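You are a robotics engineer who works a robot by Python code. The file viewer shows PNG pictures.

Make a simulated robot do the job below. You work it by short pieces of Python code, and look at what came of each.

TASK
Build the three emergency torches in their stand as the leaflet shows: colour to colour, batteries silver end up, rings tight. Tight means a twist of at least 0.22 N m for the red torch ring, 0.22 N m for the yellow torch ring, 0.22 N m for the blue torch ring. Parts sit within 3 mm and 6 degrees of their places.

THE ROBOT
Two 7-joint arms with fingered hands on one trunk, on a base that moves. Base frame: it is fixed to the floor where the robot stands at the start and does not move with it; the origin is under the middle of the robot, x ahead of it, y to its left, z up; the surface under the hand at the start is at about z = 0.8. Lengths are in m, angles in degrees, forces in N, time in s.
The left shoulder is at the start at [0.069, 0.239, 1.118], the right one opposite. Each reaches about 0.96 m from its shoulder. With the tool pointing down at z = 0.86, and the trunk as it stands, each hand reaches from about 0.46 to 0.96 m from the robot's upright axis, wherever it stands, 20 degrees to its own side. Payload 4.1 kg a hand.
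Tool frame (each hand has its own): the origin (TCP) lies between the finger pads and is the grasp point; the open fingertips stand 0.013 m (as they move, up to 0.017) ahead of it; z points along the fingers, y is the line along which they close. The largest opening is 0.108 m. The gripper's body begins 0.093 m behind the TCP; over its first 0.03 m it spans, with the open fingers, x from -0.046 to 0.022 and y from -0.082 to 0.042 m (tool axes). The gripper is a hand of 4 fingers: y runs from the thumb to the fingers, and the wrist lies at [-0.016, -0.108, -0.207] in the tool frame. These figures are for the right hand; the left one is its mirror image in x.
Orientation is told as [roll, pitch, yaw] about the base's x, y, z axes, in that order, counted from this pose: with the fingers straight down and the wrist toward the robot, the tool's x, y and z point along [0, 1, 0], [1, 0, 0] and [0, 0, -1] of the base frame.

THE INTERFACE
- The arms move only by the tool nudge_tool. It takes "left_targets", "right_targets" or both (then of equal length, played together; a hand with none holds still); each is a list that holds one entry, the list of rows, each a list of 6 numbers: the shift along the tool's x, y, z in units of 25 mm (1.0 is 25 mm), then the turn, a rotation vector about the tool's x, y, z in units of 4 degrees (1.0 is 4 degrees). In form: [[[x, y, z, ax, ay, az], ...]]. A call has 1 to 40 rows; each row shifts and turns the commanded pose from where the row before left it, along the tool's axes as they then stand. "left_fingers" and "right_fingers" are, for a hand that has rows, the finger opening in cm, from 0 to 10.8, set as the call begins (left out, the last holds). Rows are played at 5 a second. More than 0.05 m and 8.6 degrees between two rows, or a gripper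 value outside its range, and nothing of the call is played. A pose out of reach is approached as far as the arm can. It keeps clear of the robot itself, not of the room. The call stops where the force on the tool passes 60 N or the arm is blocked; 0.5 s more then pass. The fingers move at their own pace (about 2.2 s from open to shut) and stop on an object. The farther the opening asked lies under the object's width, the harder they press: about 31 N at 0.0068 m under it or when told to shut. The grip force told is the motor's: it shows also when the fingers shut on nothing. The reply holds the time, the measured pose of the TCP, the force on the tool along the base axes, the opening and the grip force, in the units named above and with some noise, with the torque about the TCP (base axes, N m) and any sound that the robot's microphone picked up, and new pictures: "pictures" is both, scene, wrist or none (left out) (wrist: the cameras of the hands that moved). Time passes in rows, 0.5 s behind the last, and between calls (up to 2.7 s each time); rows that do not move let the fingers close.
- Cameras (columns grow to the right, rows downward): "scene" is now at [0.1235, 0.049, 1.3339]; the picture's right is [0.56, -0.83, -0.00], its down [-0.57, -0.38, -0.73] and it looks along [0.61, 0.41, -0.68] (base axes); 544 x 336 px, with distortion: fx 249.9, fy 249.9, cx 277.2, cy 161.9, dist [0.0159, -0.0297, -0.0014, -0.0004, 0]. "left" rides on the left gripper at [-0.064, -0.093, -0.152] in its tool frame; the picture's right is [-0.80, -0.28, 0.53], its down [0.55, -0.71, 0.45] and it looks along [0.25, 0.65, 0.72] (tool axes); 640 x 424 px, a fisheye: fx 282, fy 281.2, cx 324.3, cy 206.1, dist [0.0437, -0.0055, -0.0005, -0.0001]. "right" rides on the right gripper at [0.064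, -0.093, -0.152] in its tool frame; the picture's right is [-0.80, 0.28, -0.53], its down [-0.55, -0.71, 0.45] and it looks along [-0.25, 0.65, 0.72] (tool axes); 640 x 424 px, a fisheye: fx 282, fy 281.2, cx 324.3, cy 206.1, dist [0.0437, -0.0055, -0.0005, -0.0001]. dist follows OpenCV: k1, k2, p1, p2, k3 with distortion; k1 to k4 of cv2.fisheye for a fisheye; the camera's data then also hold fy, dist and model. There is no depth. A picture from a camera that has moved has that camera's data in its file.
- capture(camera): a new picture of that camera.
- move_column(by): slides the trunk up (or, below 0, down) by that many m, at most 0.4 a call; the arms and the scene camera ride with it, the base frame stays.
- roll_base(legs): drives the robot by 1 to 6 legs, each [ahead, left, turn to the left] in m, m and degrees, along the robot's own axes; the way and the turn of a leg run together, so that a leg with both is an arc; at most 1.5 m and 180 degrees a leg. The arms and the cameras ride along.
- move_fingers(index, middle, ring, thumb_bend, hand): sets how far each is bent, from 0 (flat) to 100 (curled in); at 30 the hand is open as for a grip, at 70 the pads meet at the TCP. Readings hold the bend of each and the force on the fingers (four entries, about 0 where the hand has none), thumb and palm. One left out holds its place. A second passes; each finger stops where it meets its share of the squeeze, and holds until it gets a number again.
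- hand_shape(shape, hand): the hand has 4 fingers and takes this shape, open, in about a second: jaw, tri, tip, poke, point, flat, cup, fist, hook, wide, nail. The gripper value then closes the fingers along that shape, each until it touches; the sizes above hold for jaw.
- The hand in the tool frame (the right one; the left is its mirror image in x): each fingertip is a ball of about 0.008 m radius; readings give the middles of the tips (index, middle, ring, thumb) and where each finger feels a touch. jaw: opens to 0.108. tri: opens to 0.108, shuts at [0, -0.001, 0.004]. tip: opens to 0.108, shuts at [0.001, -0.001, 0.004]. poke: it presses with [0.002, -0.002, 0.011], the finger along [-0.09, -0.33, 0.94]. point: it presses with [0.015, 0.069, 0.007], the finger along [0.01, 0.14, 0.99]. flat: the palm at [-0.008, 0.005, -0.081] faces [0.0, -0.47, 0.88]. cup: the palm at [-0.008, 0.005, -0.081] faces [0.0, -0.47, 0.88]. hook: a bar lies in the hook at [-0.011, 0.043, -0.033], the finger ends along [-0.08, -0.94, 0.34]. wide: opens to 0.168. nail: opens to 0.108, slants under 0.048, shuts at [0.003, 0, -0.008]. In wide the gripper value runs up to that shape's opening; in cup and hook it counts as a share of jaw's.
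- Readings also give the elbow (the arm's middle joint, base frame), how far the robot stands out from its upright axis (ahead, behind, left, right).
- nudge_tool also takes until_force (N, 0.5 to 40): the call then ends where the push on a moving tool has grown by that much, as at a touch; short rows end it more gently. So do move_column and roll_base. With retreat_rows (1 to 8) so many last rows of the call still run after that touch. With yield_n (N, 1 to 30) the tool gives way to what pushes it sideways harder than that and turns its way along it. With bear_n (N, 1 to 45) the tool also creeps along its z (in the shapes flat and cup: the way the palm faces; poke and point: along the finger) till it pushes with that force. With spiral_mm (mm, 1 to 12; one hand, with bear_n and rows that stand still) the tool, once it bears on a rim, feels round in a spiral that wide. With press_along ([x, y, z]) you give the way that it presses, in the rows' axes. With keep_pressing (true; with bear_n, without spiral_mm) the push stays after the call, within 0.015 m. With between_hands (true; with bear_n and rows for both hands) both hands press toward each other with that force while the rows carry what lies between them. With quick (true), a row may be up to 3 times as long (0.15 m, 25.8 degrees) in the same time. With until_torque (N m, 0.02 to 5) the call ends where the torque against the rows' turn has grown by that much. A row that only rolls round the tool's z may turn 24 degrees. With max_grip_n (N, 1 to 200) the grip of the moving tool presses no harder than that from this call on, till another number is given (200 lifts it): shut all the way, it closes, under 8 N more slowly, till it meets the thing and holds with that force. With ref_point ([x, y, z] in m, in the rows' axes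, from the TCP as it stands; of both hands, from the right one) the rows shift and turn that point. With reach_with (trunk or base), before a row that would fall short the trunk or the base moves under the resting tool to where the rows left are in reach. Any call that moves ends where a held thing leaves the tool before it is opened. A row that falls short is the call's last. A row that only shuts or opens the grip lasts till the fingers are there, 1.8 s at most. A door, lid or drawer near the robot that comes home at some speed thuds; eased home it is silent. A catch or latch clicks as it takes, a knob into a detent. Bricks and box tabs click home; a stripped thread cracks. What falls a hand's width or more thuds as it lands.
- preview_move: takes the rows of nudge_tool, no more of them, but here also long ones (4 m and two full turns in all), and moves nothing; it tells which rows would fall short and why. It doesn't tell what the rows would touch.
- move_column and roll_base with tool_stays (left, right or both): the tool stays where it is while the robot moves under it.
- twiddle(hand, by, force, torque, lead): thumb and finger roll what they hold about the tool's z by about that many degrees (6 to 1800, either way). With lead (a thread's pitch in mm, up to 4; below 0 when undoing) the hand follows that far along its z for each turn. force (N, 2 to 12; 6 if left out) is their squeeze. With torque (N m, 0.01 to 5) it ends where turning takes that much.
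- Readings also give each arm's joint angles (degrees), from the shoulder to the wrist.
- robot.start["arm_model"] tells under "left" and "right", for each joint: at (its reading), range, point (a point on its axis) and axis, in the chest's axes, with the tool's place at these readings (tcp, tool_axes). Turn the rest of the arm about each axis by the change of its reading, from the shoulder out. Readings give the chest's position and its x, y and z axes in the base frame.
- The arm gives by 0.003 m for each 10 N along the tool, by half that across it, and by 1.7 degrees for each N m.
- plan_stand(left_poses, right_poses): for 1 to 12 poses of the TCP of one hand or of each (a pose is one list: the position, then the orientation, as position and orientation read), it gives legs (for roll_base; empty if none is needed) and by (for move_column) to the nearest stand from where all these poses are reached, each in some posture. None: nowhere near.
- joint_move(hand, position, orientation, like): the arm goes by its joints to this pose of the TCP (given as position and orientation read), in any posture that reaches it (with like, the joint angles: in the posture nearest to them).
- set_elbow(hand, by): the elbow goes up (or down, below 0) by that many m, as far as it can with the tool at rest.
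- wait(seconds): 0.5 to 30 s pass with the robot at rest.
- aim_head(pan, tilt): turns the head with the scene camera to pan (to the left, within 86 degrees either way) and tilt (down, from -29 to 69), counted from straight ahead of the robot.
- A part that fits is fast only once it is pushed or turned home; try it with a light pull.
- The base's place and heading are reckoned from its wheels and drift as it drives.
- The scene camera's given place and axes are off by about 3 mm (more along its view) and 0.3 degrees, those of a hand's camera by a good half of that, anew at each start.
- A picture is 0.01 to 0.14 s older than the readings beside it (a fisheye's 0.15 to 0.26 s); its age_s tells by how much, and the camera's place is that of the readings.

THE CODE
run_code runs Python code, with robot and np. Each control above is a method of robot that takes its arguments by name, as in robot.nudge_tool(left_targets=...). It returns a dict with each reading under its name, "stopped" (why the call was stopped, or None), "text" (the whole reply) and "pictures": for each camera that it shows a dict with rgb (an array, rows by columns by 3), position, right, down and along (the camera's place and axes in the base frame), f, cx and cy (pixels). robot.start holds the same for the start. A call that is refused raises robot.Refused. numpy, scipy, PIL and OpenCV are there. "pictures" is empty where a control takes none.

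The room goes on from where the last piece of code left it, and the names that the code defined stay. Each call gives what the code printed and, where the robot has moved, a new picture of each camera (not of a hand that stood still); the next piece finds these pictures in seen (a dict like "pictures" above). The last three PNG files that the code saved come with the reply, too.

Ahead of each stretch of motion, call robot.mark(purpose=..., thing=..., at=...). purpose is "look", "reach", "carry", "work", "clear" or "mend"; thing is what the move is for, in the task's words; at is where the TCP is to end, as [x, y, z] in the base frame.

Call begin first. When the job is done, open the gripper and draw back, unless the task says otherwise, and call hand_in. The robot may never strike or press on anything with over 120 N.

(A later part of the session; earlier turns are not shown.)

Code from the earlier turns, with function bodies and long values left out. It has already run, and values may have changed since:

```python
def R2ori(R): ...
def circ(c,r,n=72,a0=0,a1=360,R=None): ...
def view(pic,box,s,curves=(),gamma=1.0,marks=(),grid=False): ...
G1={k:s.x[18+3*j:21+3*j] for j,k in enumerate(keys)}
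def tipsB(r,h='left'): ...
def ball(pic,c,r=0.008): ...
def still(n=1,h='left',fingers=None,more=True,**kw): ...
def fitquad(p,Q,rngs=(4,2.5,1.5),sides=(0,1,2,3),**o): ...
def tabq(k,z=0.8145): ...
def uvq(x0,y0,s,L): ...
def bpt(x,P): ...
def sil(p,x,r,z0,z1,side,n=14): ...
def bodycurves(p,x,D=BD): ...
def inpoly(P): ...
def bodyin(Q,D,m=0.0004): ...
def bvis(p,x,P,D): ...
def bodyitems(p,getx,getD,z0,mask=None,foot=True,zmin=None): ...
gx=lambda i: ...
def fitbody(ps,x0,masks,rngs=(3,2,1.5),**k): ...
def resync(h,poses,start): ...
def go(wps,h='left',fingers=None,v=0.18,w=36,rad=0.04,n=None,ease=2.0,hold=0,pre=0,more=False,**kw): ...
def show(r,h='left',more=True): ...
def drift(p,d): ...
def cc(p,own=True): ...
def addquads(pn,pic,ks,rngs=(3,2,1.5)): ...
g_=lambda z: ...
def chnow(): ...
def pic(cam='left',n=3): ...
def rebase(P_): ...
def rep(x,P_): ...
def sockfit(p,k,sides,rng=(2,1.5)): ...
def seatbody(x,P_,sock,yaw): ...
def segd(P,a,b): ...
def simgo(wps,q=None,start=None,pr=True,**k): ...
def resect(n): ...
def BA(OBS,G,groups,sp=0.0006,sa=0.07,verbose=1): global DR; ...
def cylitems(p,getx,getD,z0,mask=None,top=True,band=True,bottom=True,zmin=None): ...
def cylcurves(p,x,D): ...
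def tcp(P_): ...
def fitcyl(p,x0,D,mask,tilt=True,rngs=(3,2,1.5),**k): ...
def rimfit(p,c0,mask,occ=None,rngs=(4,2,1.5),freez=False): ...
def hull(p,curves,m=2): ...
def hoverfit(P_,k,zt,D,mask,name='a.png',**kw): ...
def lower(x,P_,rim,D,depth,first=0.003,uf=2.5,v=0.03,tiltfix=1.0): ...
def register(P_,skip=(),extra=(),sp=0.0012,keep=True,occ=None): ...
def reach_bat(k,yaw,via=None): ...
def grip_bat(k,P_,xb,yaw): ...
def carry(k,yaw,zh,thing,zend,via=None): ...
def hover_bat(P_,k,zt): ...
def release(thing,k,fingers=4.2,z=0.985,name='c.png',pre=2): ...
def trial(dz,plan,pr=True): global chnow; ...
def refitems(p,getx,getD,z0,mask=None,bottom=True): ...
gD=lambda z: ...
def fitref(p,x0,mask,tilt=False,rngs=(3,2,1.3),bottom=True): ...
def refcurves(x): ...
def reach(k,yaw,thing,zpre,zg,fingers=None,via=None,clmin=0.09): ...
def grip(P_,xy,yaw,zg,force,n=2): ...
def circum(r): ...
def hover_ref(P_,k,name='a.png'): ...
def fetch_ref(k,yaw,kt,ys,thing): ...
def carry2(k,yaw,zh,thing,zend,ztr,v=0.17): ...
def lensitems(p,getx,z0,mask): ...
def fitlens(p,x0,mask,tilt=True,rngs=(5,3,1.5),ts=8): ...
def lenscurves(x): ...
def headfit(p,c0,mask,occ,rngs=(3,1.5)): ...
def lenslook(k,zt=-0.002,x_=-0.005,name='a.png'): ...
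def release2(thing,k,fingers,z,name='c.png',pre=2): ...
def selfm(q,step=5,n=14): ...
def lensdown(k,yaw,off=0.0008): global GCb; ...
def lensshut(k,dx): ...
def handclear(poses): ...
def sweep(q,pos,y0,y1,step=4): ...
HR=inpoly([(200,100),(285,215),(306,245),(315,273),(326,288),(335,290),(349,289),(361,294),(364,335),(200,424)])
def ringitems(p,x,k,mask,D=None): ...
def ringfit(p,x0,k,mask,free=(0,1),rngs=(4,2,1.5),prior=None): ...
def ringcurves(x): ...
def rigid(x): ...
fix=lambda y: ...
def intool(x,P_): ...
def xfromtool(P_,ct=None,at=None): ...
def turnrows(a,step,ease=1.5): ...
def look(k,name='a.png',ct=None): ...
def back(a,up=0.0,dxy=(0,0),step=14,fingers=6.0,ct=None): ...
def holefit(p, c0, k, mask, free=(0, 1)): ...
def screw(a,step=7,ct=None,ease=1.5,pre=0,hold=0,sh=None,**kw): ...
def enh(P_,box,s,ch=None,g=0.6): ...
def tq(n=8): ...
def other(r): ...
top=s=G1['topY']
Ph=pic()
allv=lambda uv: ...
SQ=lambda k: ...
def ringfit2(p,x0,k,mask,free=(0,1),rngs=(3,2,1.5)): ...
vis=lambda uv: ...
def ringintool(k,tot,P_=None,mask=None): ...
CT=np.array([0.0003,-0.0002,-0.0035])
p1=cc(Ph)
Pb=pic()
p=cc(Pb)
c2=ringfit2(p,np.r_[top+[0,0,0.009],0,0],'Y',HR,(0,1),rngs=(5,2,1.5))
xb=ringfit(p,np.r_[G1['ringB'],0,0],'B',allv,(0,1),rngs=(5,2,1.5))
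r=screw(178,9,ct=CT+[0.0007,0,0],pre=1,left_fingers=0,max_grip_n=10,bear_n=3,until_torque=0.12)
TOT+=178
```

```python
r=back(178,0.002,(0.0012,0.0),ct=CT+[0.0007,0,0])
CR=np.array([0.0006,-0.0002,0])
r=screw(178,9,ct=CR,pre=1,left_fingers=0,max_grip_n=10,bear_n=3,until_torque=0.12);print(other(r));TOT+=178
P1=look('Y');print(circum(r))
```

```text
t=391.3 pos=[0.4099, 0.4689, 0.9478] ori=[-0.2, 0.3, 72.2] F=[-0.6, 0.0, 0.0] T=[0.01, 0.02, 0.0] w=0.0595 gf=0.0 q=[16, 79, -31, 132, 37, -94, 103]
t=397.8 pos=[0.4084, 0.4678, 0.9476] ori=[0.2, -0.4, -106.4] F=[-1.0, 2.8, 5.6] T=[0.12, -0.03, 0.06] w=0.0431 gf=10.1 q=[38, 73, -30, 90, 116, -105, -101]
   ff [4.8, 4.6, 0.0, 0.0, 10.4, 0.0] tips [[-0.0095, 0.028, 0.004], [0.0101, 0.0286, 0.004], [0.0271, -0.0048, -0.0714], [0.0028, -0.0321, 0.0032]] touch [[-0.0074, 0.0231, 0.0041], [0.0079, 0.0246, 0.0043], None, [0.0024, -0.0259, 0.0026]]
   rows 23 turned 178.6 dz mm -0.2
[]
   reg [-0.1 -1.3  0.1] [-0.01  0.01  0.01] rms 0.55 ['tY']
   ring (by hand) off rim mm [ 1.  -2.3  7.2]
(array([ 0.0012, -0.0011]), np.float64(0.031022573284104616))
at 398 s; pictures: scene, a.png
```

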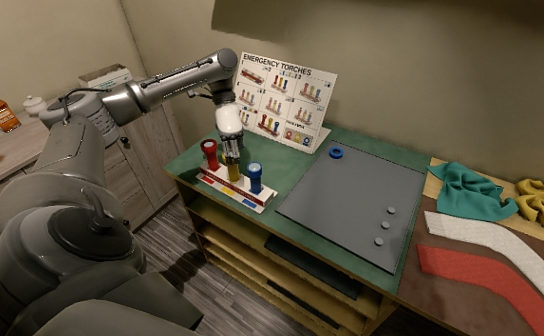

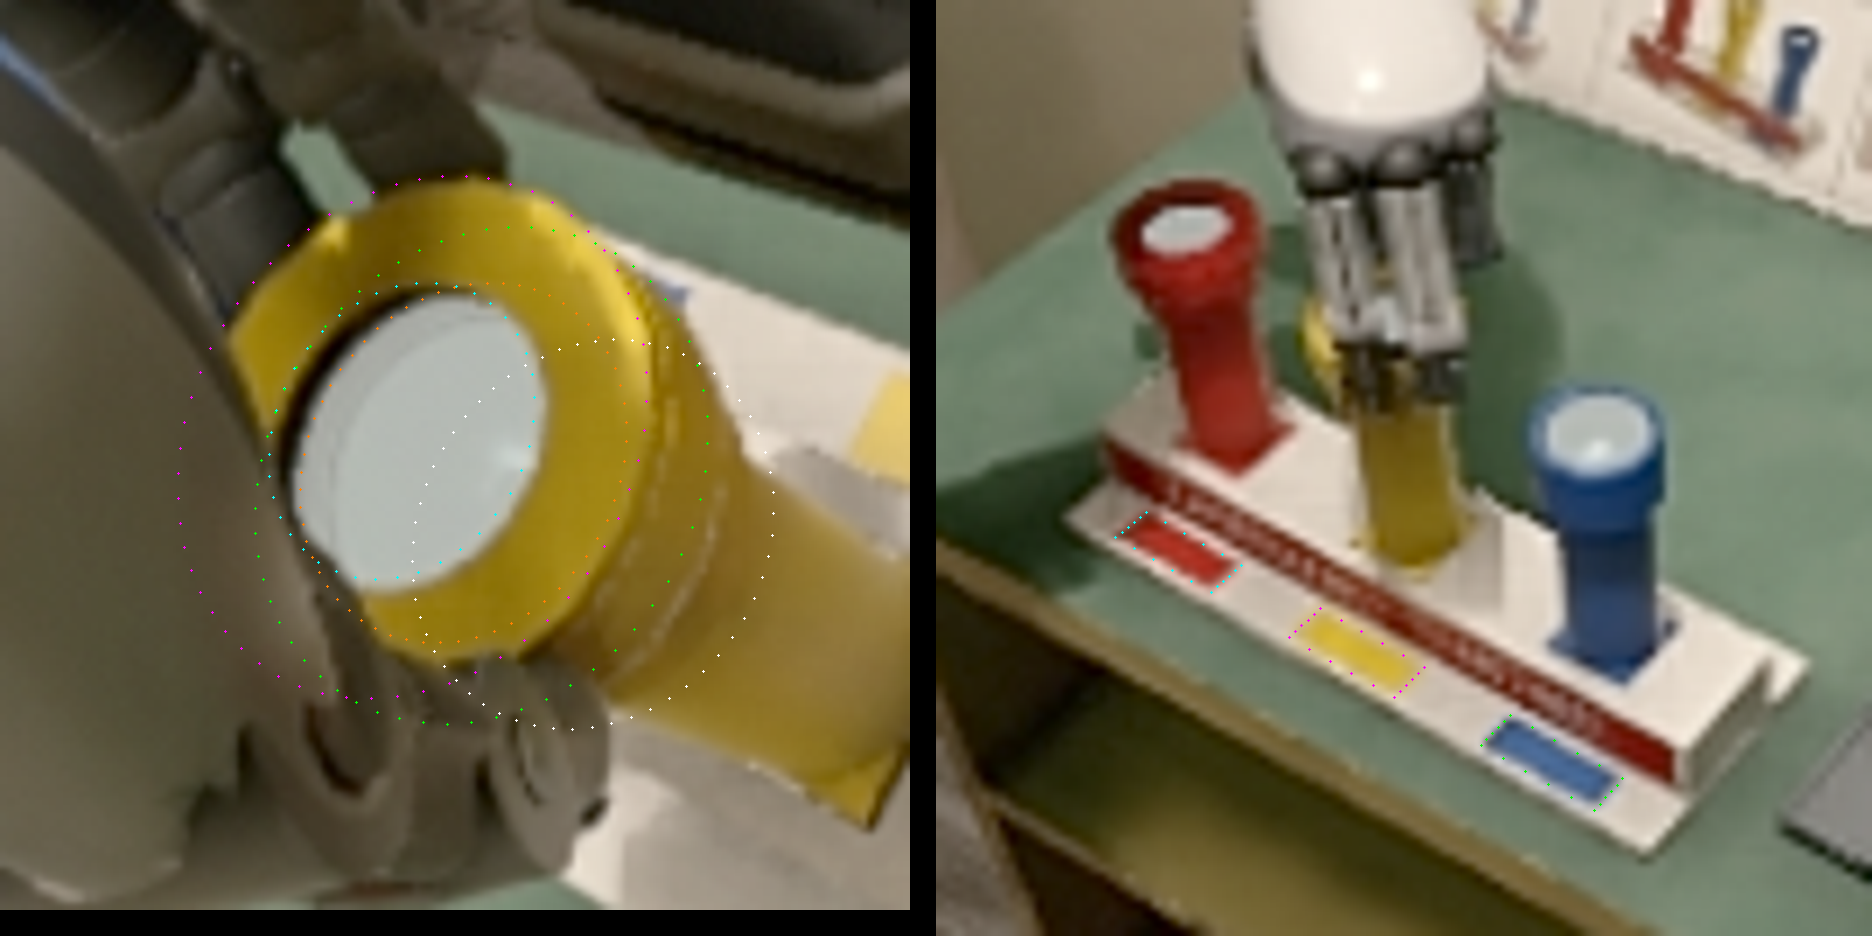

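```python
r=back(178,0.0008,(-0.0005,0.0012),ct=CR)
r=screw(178,9,ct=CR,pre=1,left_fingers=0,max_grip_n=10,bear_n=3,until_torque=0.12);print(other(r));TOT+=178
P1=look('Y');print(circum(r),TOT)
```

```text
t=402.5 pos=[0.409, 0.4701, 0.9452] ori=[0.0, 0.1, 72.1] F=[0.4, 1.0, -0.1] T=[0.02, -0.01, -0.01] w=0.0606 gf=0.1 q=[15, 78, -30, 131, 36, -94, 102]
t=408.8 pos=[0.4068, 0.4697, 0.9448] ori=[-0.1, -0.1, -106.0] F=[-0.2, 0.5, 2.7] T=[-0.03, -0.03, 0.01] w=0.0435 gf=10.1 q=[37, 73, -30, 89, 116, -105, -101]
   ff [4.8, 5.1, 0.0, 0.0, 9.6, 0.0] tips [[-0.0104, 0.0293, 0.004], [0.0091, 0.0289, 0.0035], [0.027, -0.0054, -0.071], [0.0032, -0.0314, 0.003]] touch [[-0.0075, 0.024, 0.0041], [0.0066, 0.0235, 0.0039], None, [0.0017, -0.0258, 0.0025]]
   rows 23 turned 178.1 dz mm -0.4
[]
   reg [-0.7 -1.7  0.7] [-0.02  0.02  0.01] rms 0.47 ['tY']
   ring (by hand) off rim mm [ 0.4 -1.9  3.8]
(array([-0.0013, -0.0005]), np.float64(0.031194940303762485)) 712
at 409 s; pictures: scene, a.png
```

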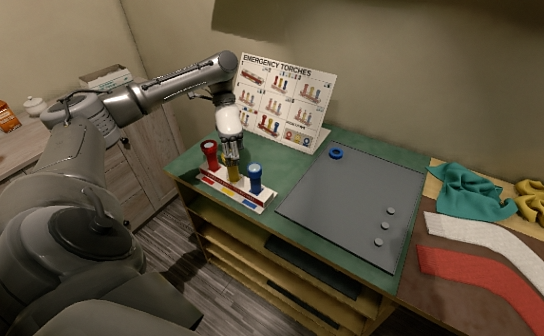

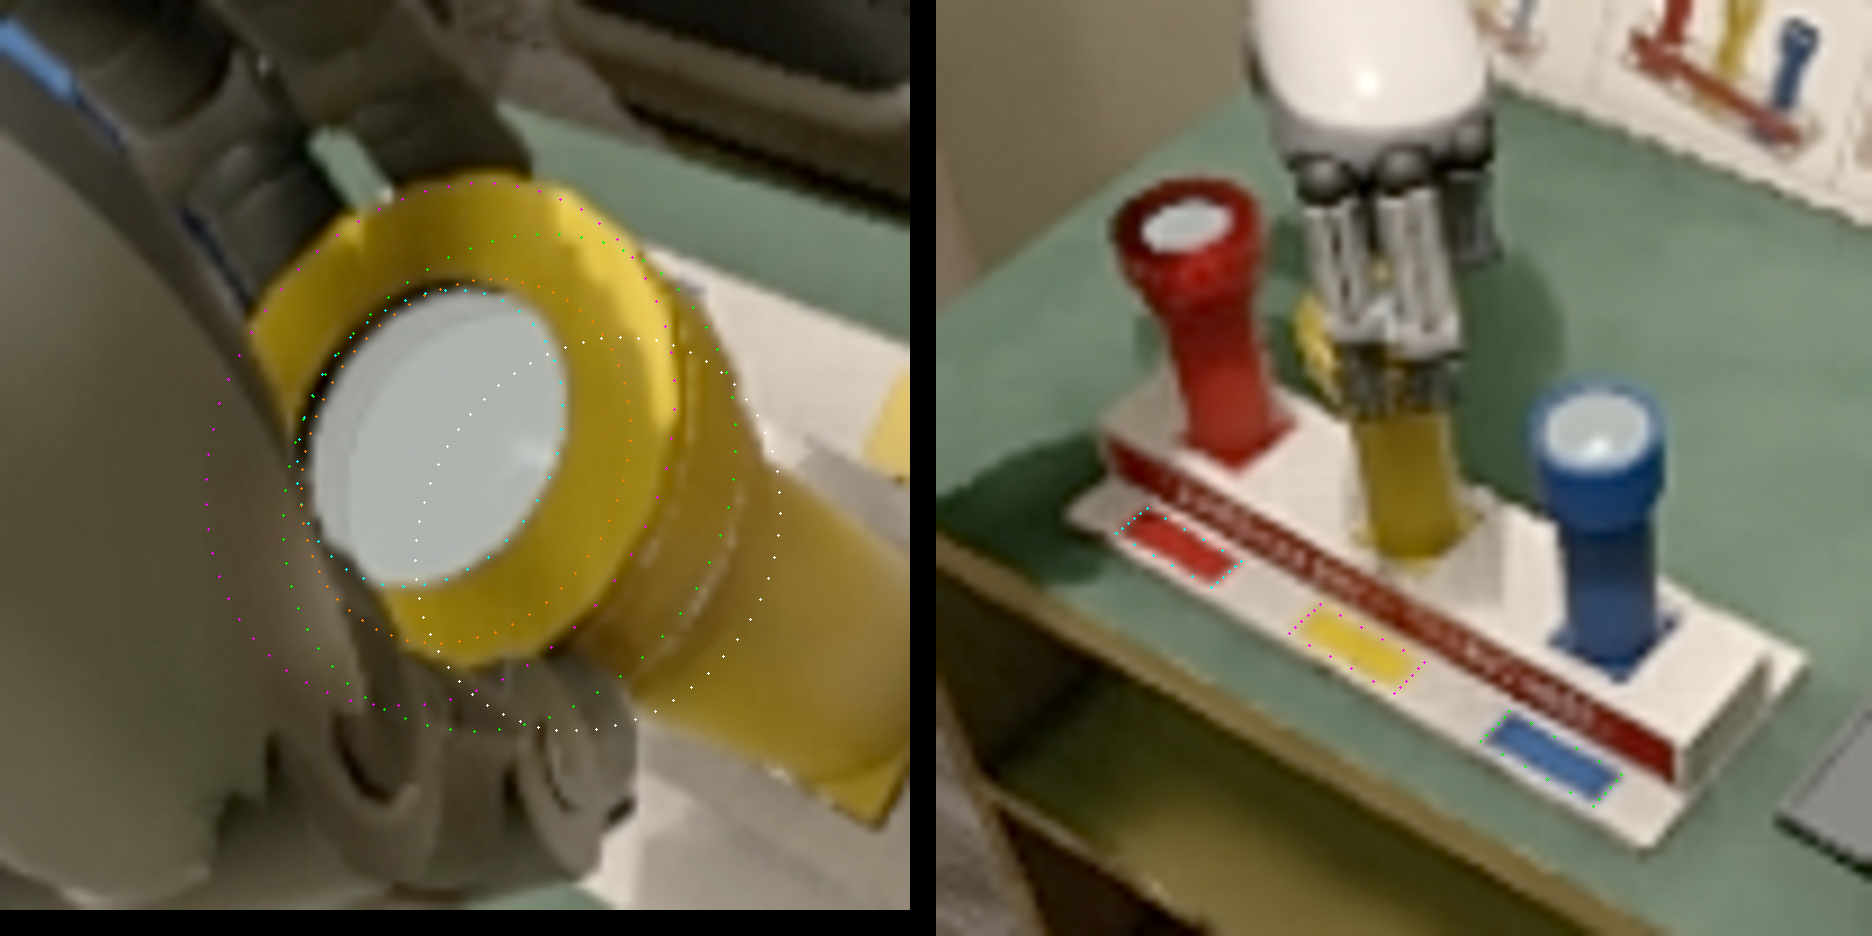

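```python
r=back(178,0.0015,(0,0.0003),ct=CR)
r=screw(178,9,ct=CR,pre=1,left_fingers=0,max_grip_n=10,bear_n=3,until_torque=0.1);print(other(r))
TOT+=72-r['left_orientation'][2]
P1=look('Y','b.png');print(circum(r),TOT)
if not r['stopped'] and np.hypot(*r['left_force'][:2])<2.5:
    r=back(178,0.0012,(0,0),ct=CR)
    r=screw(178,7,ct=CR,pre=1,left_fingers=0,max_grip_n=10,bear_n=3,until_torque=0.1);print(other(r))
    TOT+=72-r['left_orientation'][2]
    P1=look('Y');print(circum(r),TOT)
```

```text
t=413.5 pos=[0.4085, 0.4683, 0.9433] ori=[0.3, 0.2, 72.2] F=[-0.2, -0.3, 0.0] T=[0.02, 0.0, -0.02] w=0.0601 gf=0.1 q=[15, 77, -30, 131, 35, -95, 102]
t=419.6 pos=[0.4068, 0.4685, 0.9425] ori=[-0.2, -0.3, -105.9] F=[1.7, -0.9, 1.7] T=[0.02, -0.01, 0.04] w=0.0454 gf=9.5 q=[37, 73, -30, 89, 115, -105, -102]
   ff [4.7, 5.5, 0.0, 0.0, 9.1, 0.1] tips [[-0.0088, 0.0293, 0.0039], [0.0097, 0.0302, 0.0038], [0.0261, -0.0047, -0.0711], [0.0032, -0.0306, 0.0022]] touch [[-0.0075, 0.0252, 0.0039], [0.0067, 0.0252, 0.0036], None, [0.0032, -0.0251, 0.0024]]
   rows 23 turned 178.1 dz mm -0.8
[]
   reg [-0.1 -1.1  0.5] [-0.01  0.02  0.01] rms 0.53 ['tY']
   ring (by hand) off rim mm [ 1.  -0.3  2.7]
(array([0.0019, 0.0003]), np.float64(0.03091627123739348)) 889.9
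t=424.1 pos=[0.4082, 0.4702, 0.9424] ori=[0.2, 0.3, 72.3] F=[0.1, 0.4, -0.4] T=[0.0, 0.0, -0.01] w=0.0595 gf=0.0 q=[15, 77, -30, 130, 35, -95, 102]
t=431.2 pos=[0.4066, 0.4698, 0.9402] ori=[-0.1, -0.6, -106.0] F=[1.2, -1.3, 3.5] T=[0.03, -0.02, 0.04] w=0.0431 gf=10.1 q=[37, 73, -30, 89, 116, -105, -102]
   ff [4.2, 6.1, 0.1, 0.1, 9.8, 0.0] tips [[-0.0096, 0.0275, 0.0047], [0.0098, 0.03, 0.0046], [0.027, -0.0049, -0.071], [0.0028, -0.0327, 0.0032]] touch [[-0.0078, 0.0235, 0.0052], [0.0093, 0.0239, 0.0052], None, [0.0032, -0.026, 0.0035]]
   rows 28 turned 178.3 dz mm -2.2
[]
   reg [-1.5 -0.9  0.2] [-0.03 -0.01  0.01] rms 0.46 ['tY']
   ring (by hand) off rim mm [ 0.4 -0.7  1. ]
(array([ 0.0039, -0.0011]), np.float64(0.03163364862304322)) 1067.9
at 431 s; pictures: scene, left, b.png, a.png
```

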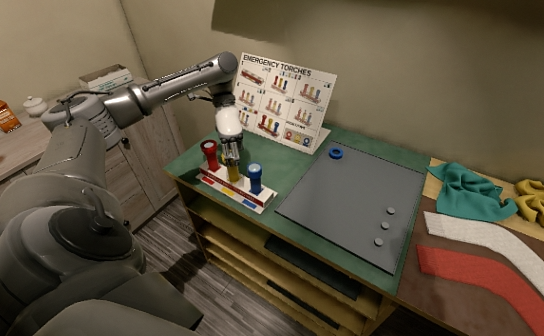

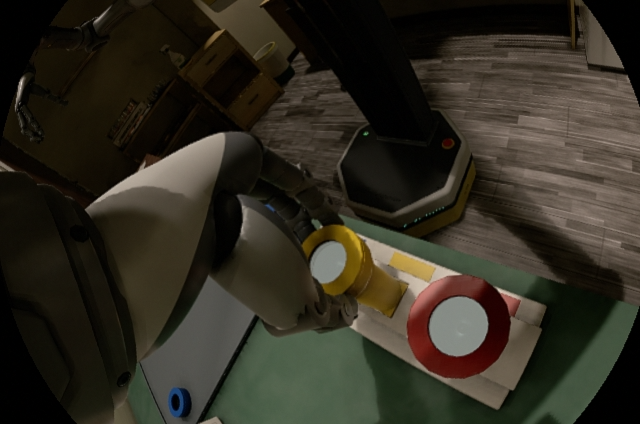

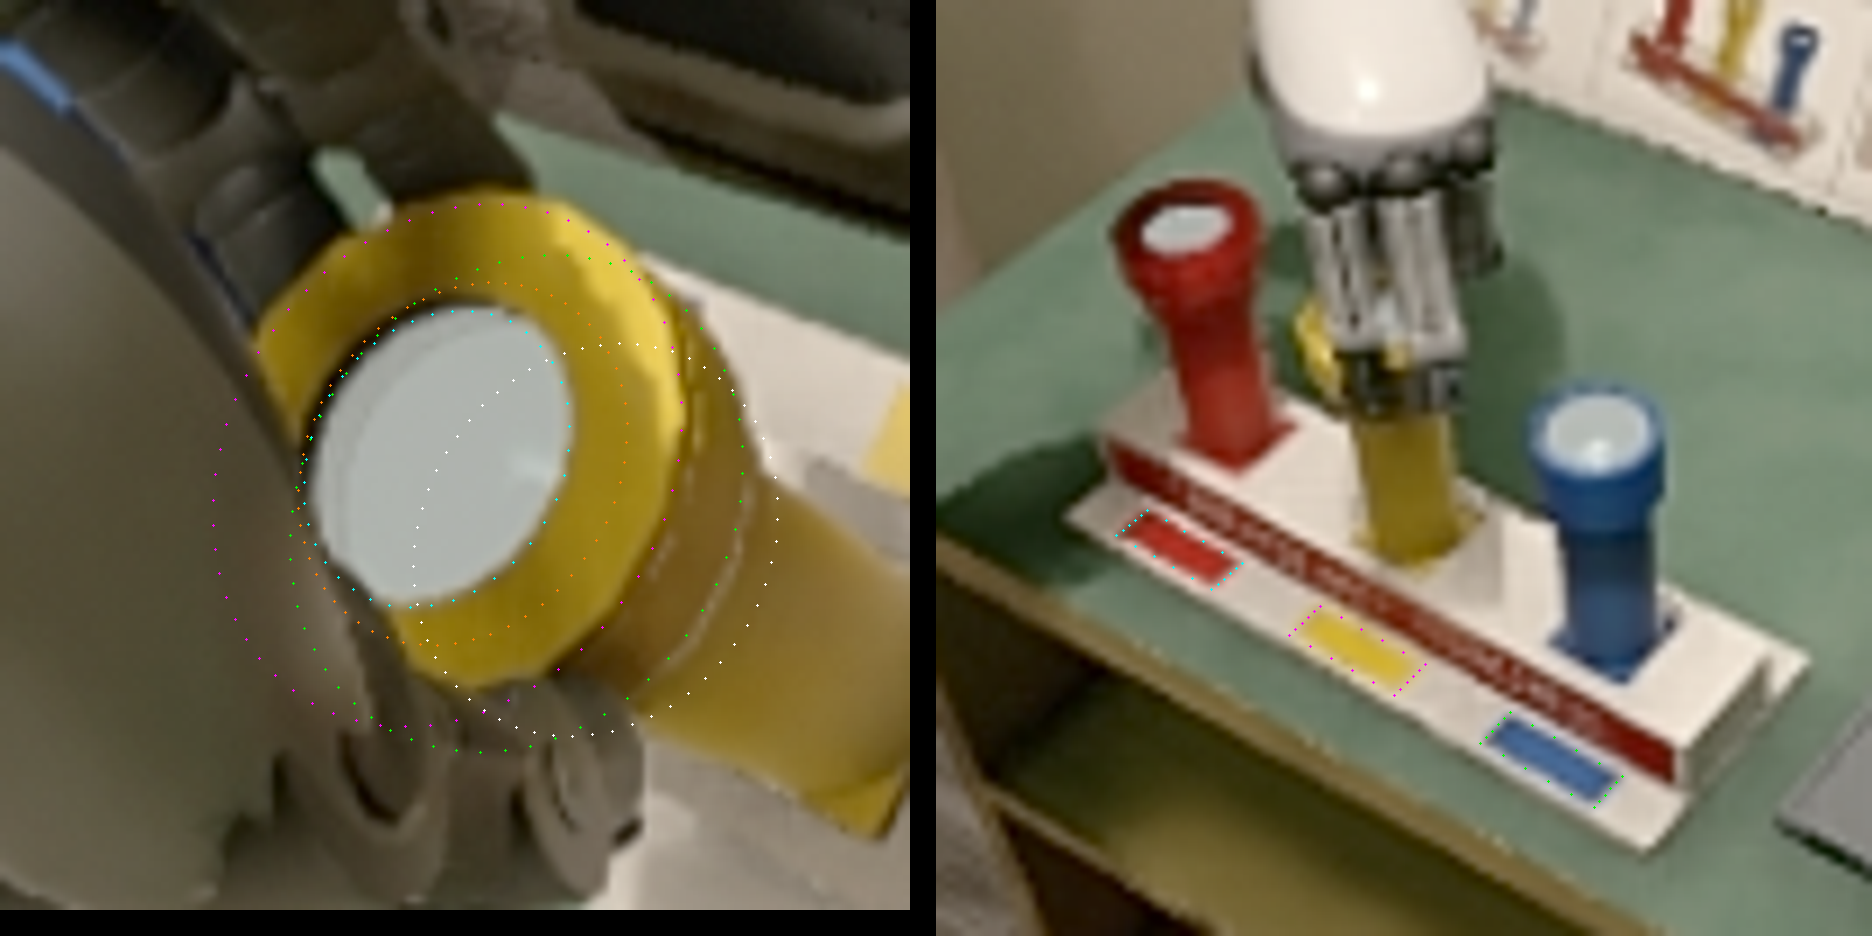

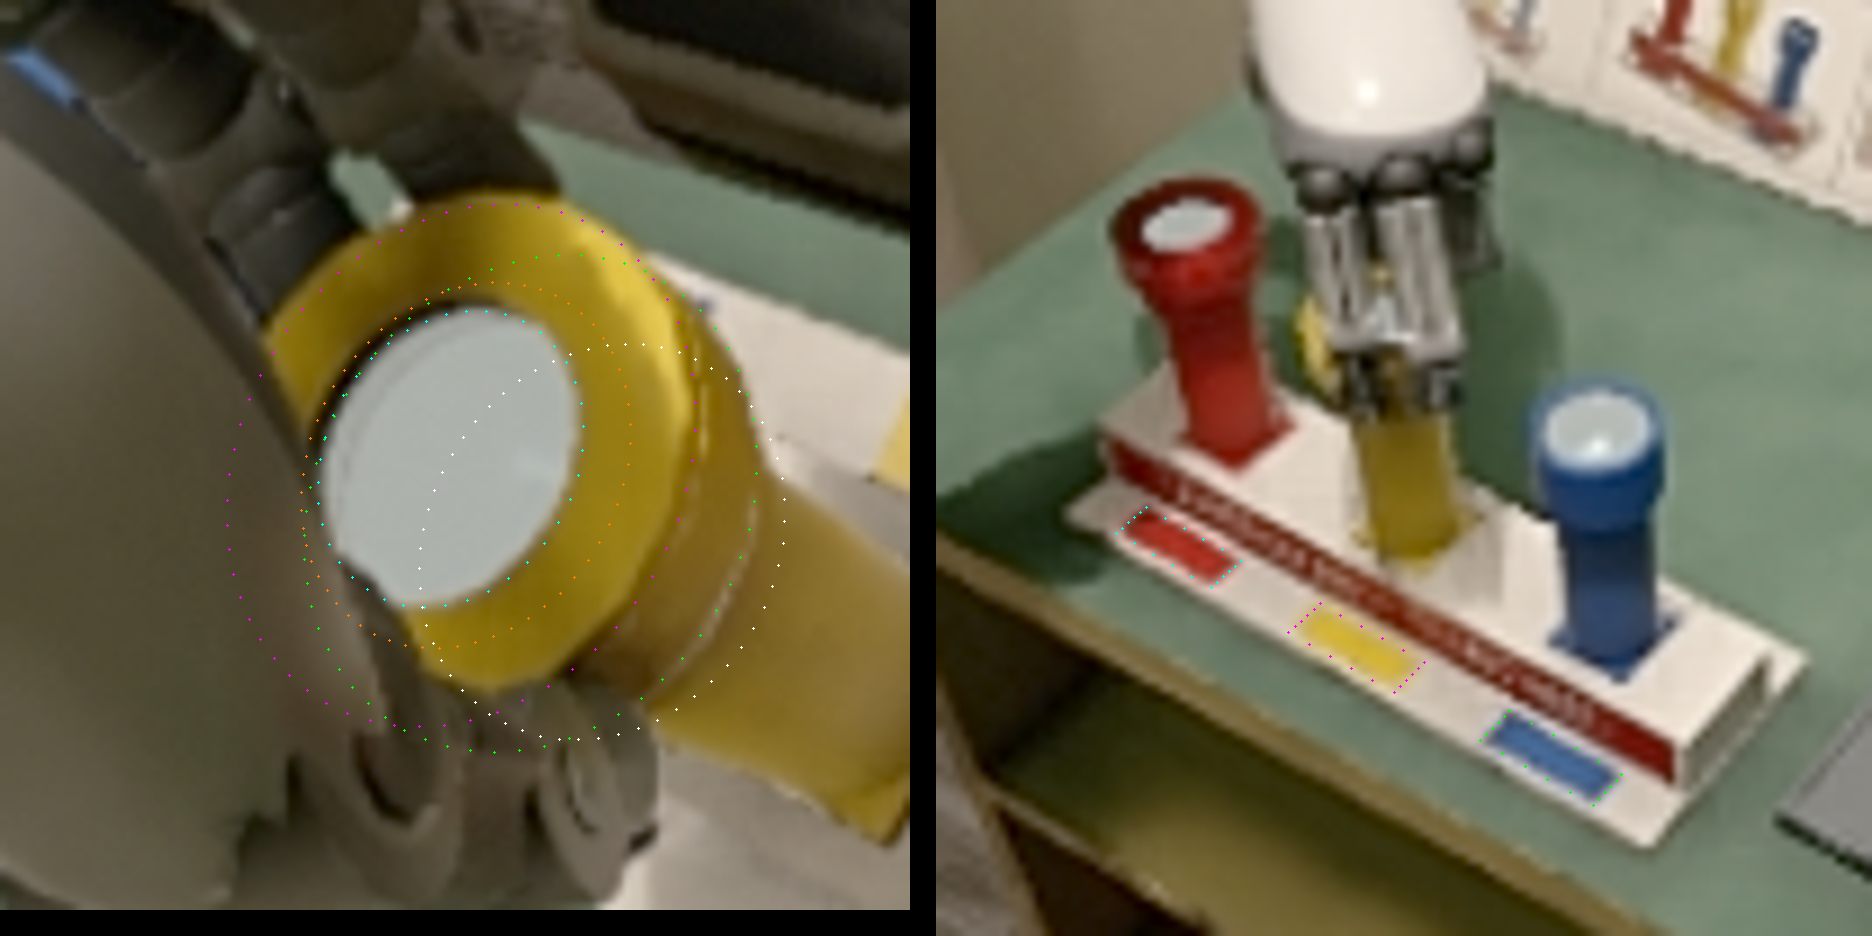

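```python
r=back(110,0.003,(0,0),ct=CR)
y0=r['left_orientation'][2]
r=screw(105,5,ct=CR,pre=1,left_fingers=0,max_grip_n=16,bear_n=3,until_torque=0.1);print(other(r))
TOT+=y0-r['left_orientation'][2]
P1=look('Y');print(circum(r),TOT)
```

```text
t=435.0 pos=[0.408, 0.4694, 0.9416] ori=[-0.3, 0.3, 4.1] F=[0.0, -0.7, 0.2] T=[-0.04, -0.01, 0.0] w=0.0601 gf=0.0 q=[4, 98, -28, 124, 63, -32, 32]
t=439.1 pos=[0.4093, 0.4697, 0.9405] ori=[-0.2, -0.2, -32.6] F=[0.5, 1.7, 0.8] T=[0.06, 0.0, 0.04] w=0.0421 gf=16.1 q=[15, 93, -26, 111, 113, -47, -40]
   STOP stopped in row 10 (left hand): the torque grew by the amount asked; the commanded pose is now the measured one
   ff [7.6, 7.3, 0.1, 0.0, 15.0, 0.0] tips [[-0.0102, 0.0287, 0.0047], [0.0096, 0.0282, 0.0041], [0.0273, -0.0048, -0.0713], [0.0028, -0.0313, 0.0031]] touch [[-0.0093, 0.0236, 0.0051], [0.0077, 0.0229, 0.0045], None, [0.001, -0.0261, 0.0026]]
   rows 24 turned 36.7 dz mm -1.1
['stopped in row 10 (left hand): the torque grew by the amount asked; the commanded pose is now the measured one']
   reg [-0.4 -0.3  0.7] [ 0.   -0.    0.01] rms 0.44 ['tB', 'tY']
   ring (by hand) off rim mm [1.1 0.8 1.4]
(array([-0.001 , -0.0007]), np.float64(0.03081681689962242)) 1104.6000000000001
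at 439 s; pictures: scene, left, a.png
```

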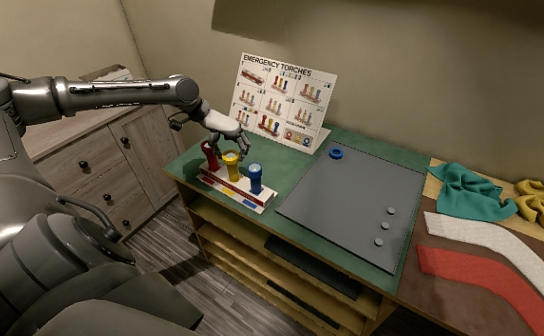

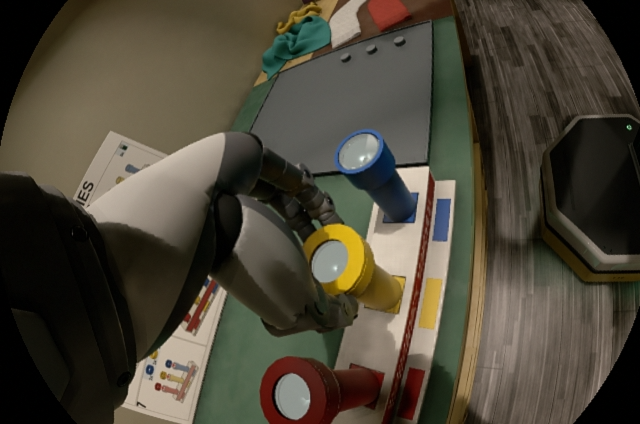

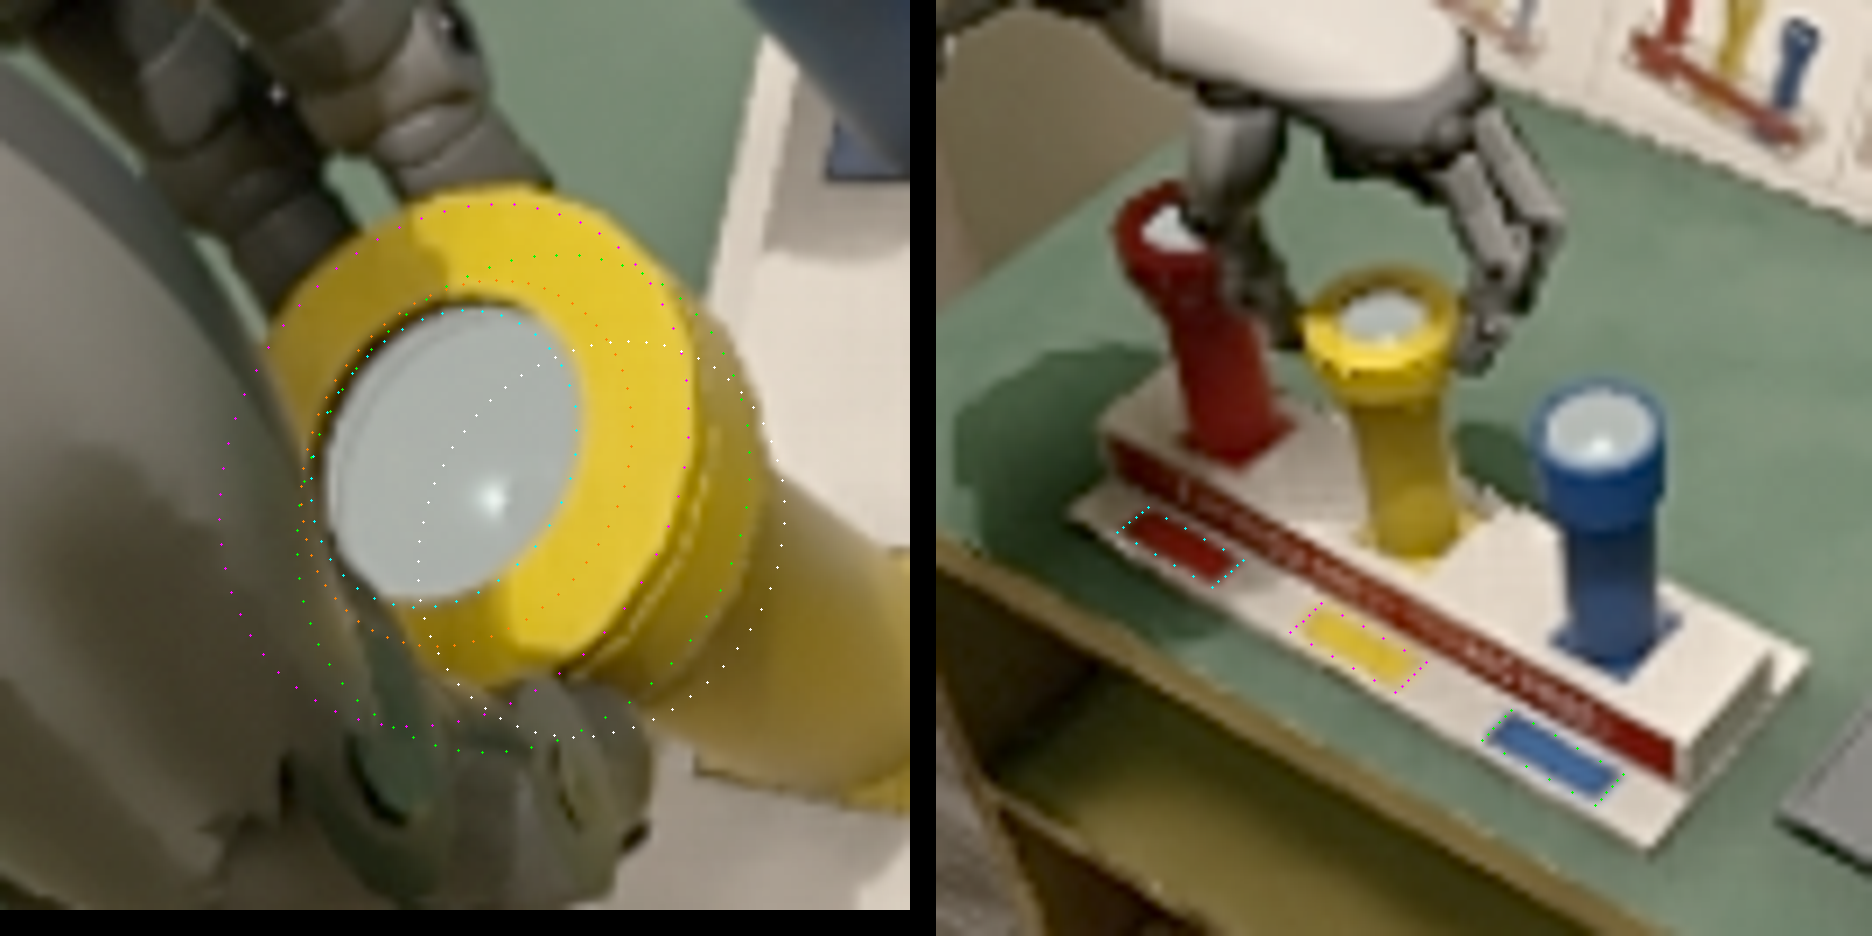

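```python
r=screw(16,2,ct=np.array([0.0,0,0]),ease=1,hold=1,bear_n=4,until_torque=0.35);print(other(r))
P1=look('Y')
```

```text
t=442.8 pos=[0.4097, 0.4697, 0.9402] ori=[-0.1, 0.0, -47.9] F=[-1.1, 1.1, 3.1] T=[0.03, 0.0, 0.27] w=0.0421 gf=15.8 q=[19, 87, -24, 104, 117, -61, -57]
   ff [7.6, 7.5, 0.0, 0.1, 14.7, 0.0] tips [[-0.0102, 0.0287, 0.0047], [0.0103, 0.0282, 0.0036], [0.0273, -0.0048, -0.0713], [0.0028, -0.0313, 0.0031]] touch [[-0.0096, 0.0232, 0.005], [0.0083, 0.0233, 0.0043], None, [0.0009, -0.0263, 0.0028]]
   rows 10 turned 15.3 dz mm -0.3
[]
   reg [-0.8 -0.5  0.1] [0.01 0.   0.03] rms 0.53 ['tB', 'tR', 'tY']
   ring (by hand) off rim mm [1.9 0.6 0.6]
at 443 s; pictures: scene, left, a.png
```

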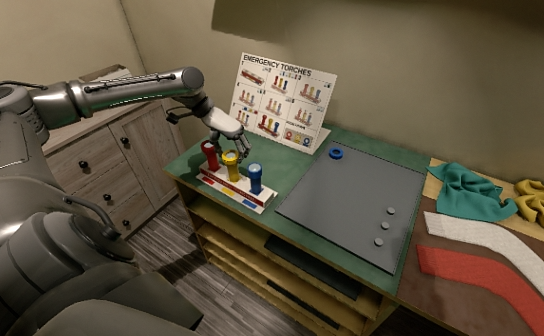

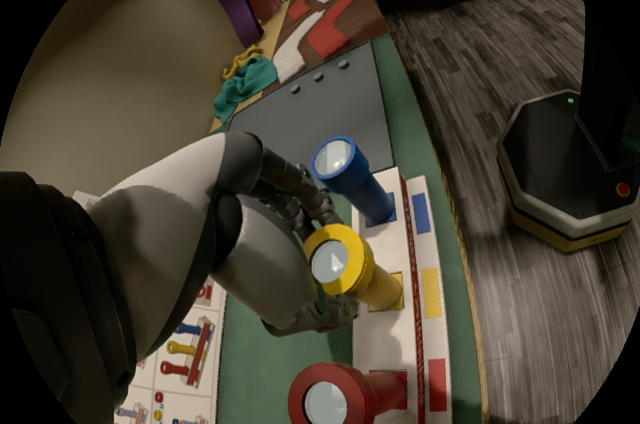

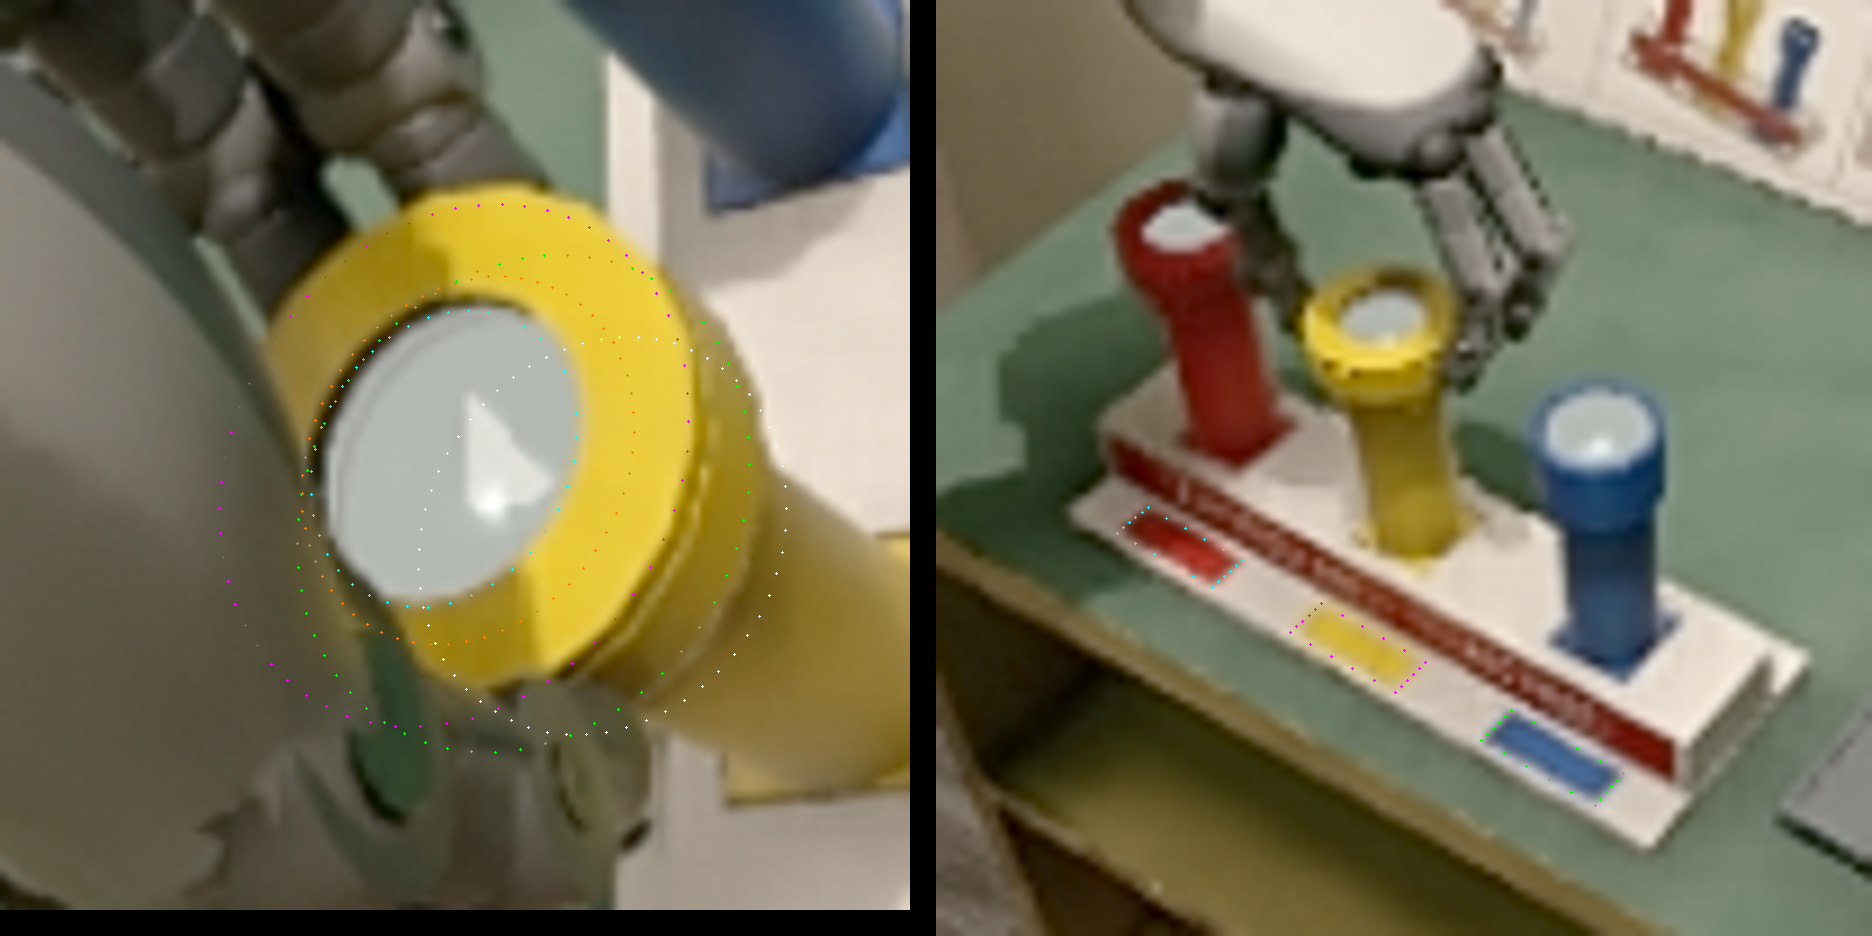

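```python
r=screw(4.5,2,ct=np.array([0.0,0,0]),ease=1,hold=1,until_torque=0.15);print(other(r))
P1=look('Y')
```

```text
t=444.3 pos=[0.4087, 0.4696, 0.9409] ori=[0.0, -0.5, -52.3] F=[-0.9, 0.1, 4.0] T=[0.05, 0.01, 0.29] w=0.0423 gf=16.1 q=[20, 86, -24, 102, 118, -65, -62]
   ff [8.9, 8.1, 0.1, 0.0, 15.5, 0.0] tips [[-0.0088, 0.0287, 0.0047], [0.0103, 0.0282, 0.0036], [0.0273, -0.0048, -0.0713], [0.0028, -0.0313, 0.0031]] touch [[-0.008, 0.0228, 0.0034], [0.0083, 0.0231, 0.0046], None, [0.0011, -0.026, 0.0031]]
   rows 5 turned 4.4 dz mm 0.7
[]
   reg [ 0.1 -0.7  1.3] [-0.02 -0.   -0.01] rms 0.33 ['tB', 'tR', 'tY']
   ring (by hand) off rim mm [1.4 0.7 0.4]
at 444 s; pictures: scene, left, a.png
```

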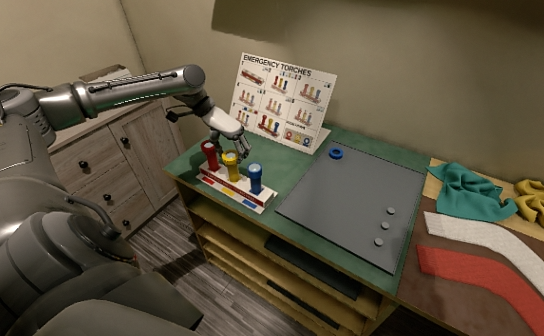

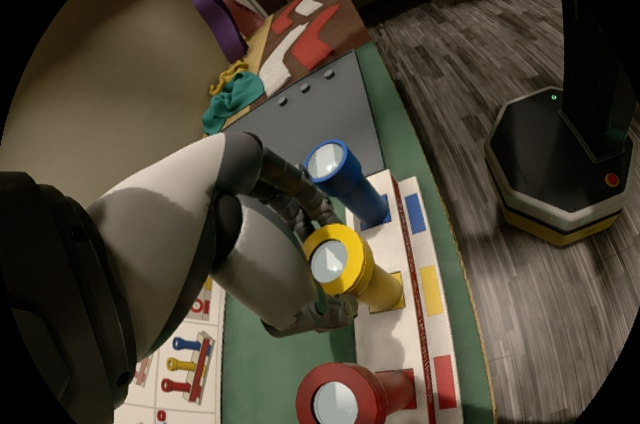

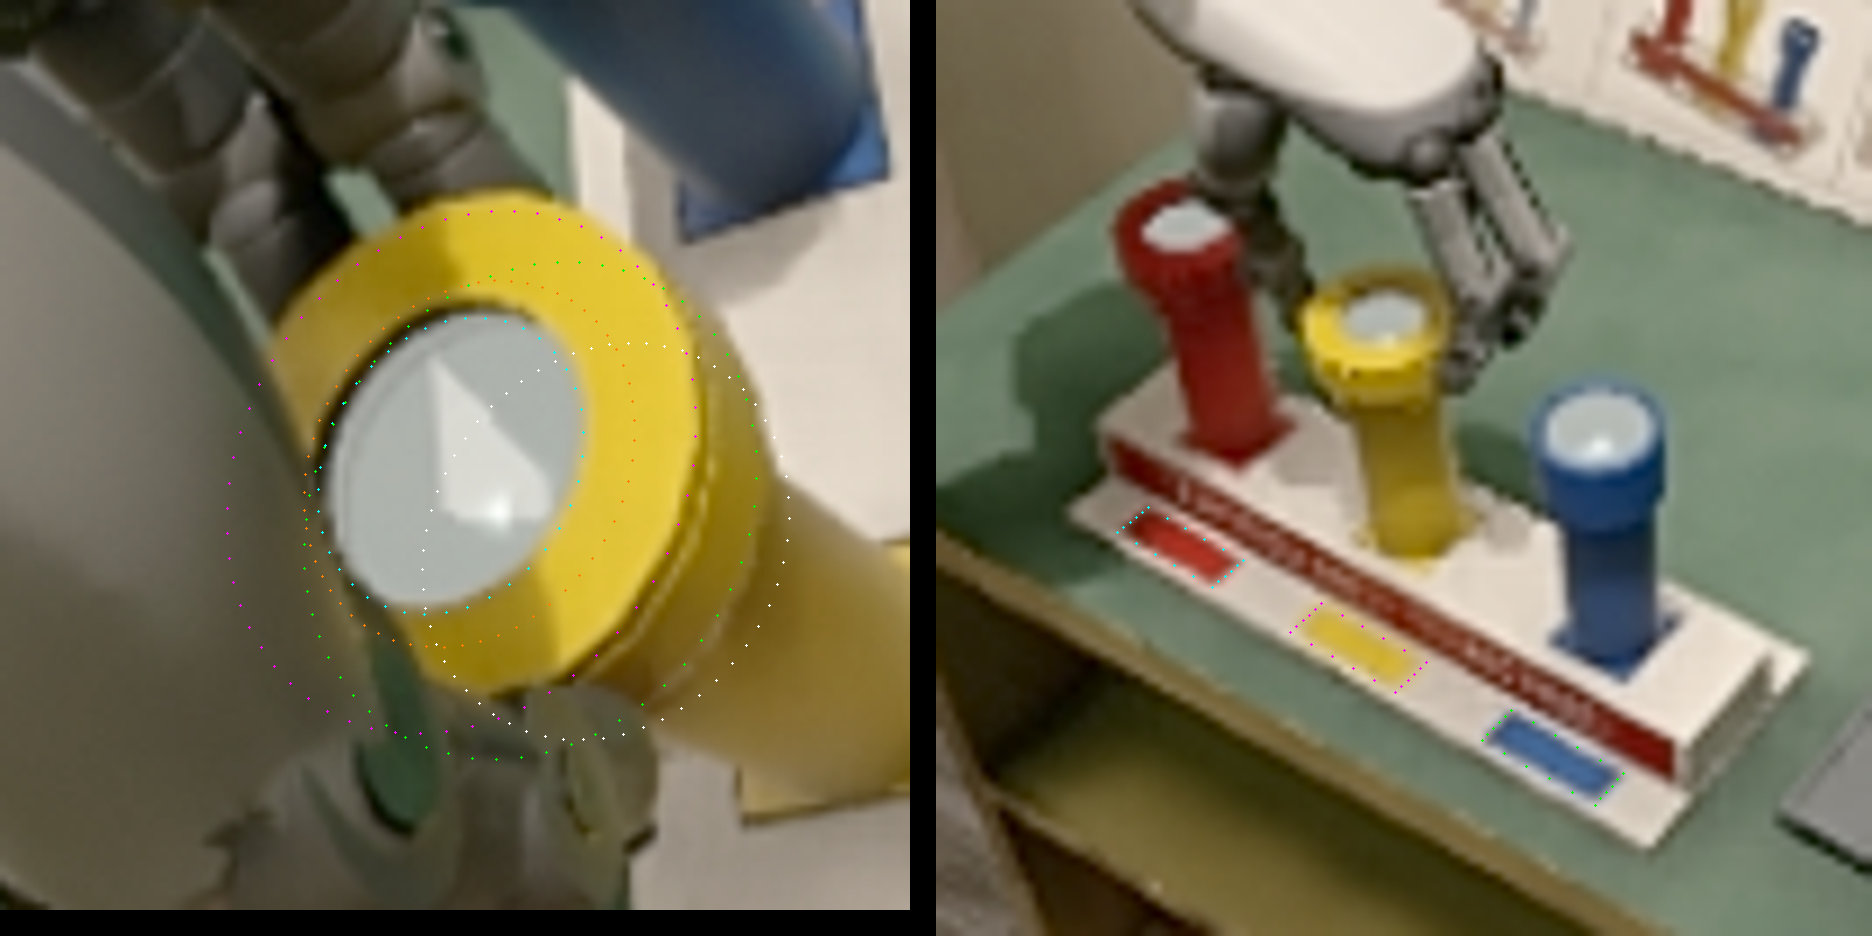

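```python
r=screw(4,2,ct=np.array([0.0,0,0]),ease=1,hold=1,until_torque=0.12);print(other(r))
```

```text
t=445.6 pos=[0.4085, 0.4697, 0.941] ori=[0.0, -0.4, -56.2] F=[-0.1, -0.1, 2.7] T=[0.04, 0.02, 0.36] w=0.0424 gf=16.0 q=[21, 85, -24, 101, 119, -69, -65]
   ff [9.0, 8.6, 0.0, 0.1, 14.6, 0.0] tips [[-0.0088, 0.0287, 0.0047], [0.0103, 0.0282, 0.0036], [0.0273, -0.0048, -0.0713], [0.0028, -0.0313, 0.0031]] touch [[-0.0079, 0.0242, 0.0027], [0.0078, 0.0229, 0.0045], None, [0.0003, -0.0262, 0.0038]]
   rows 4 turned 3.9 dz mm 0.1
[]
at 446 s; pictures: scene, left
```

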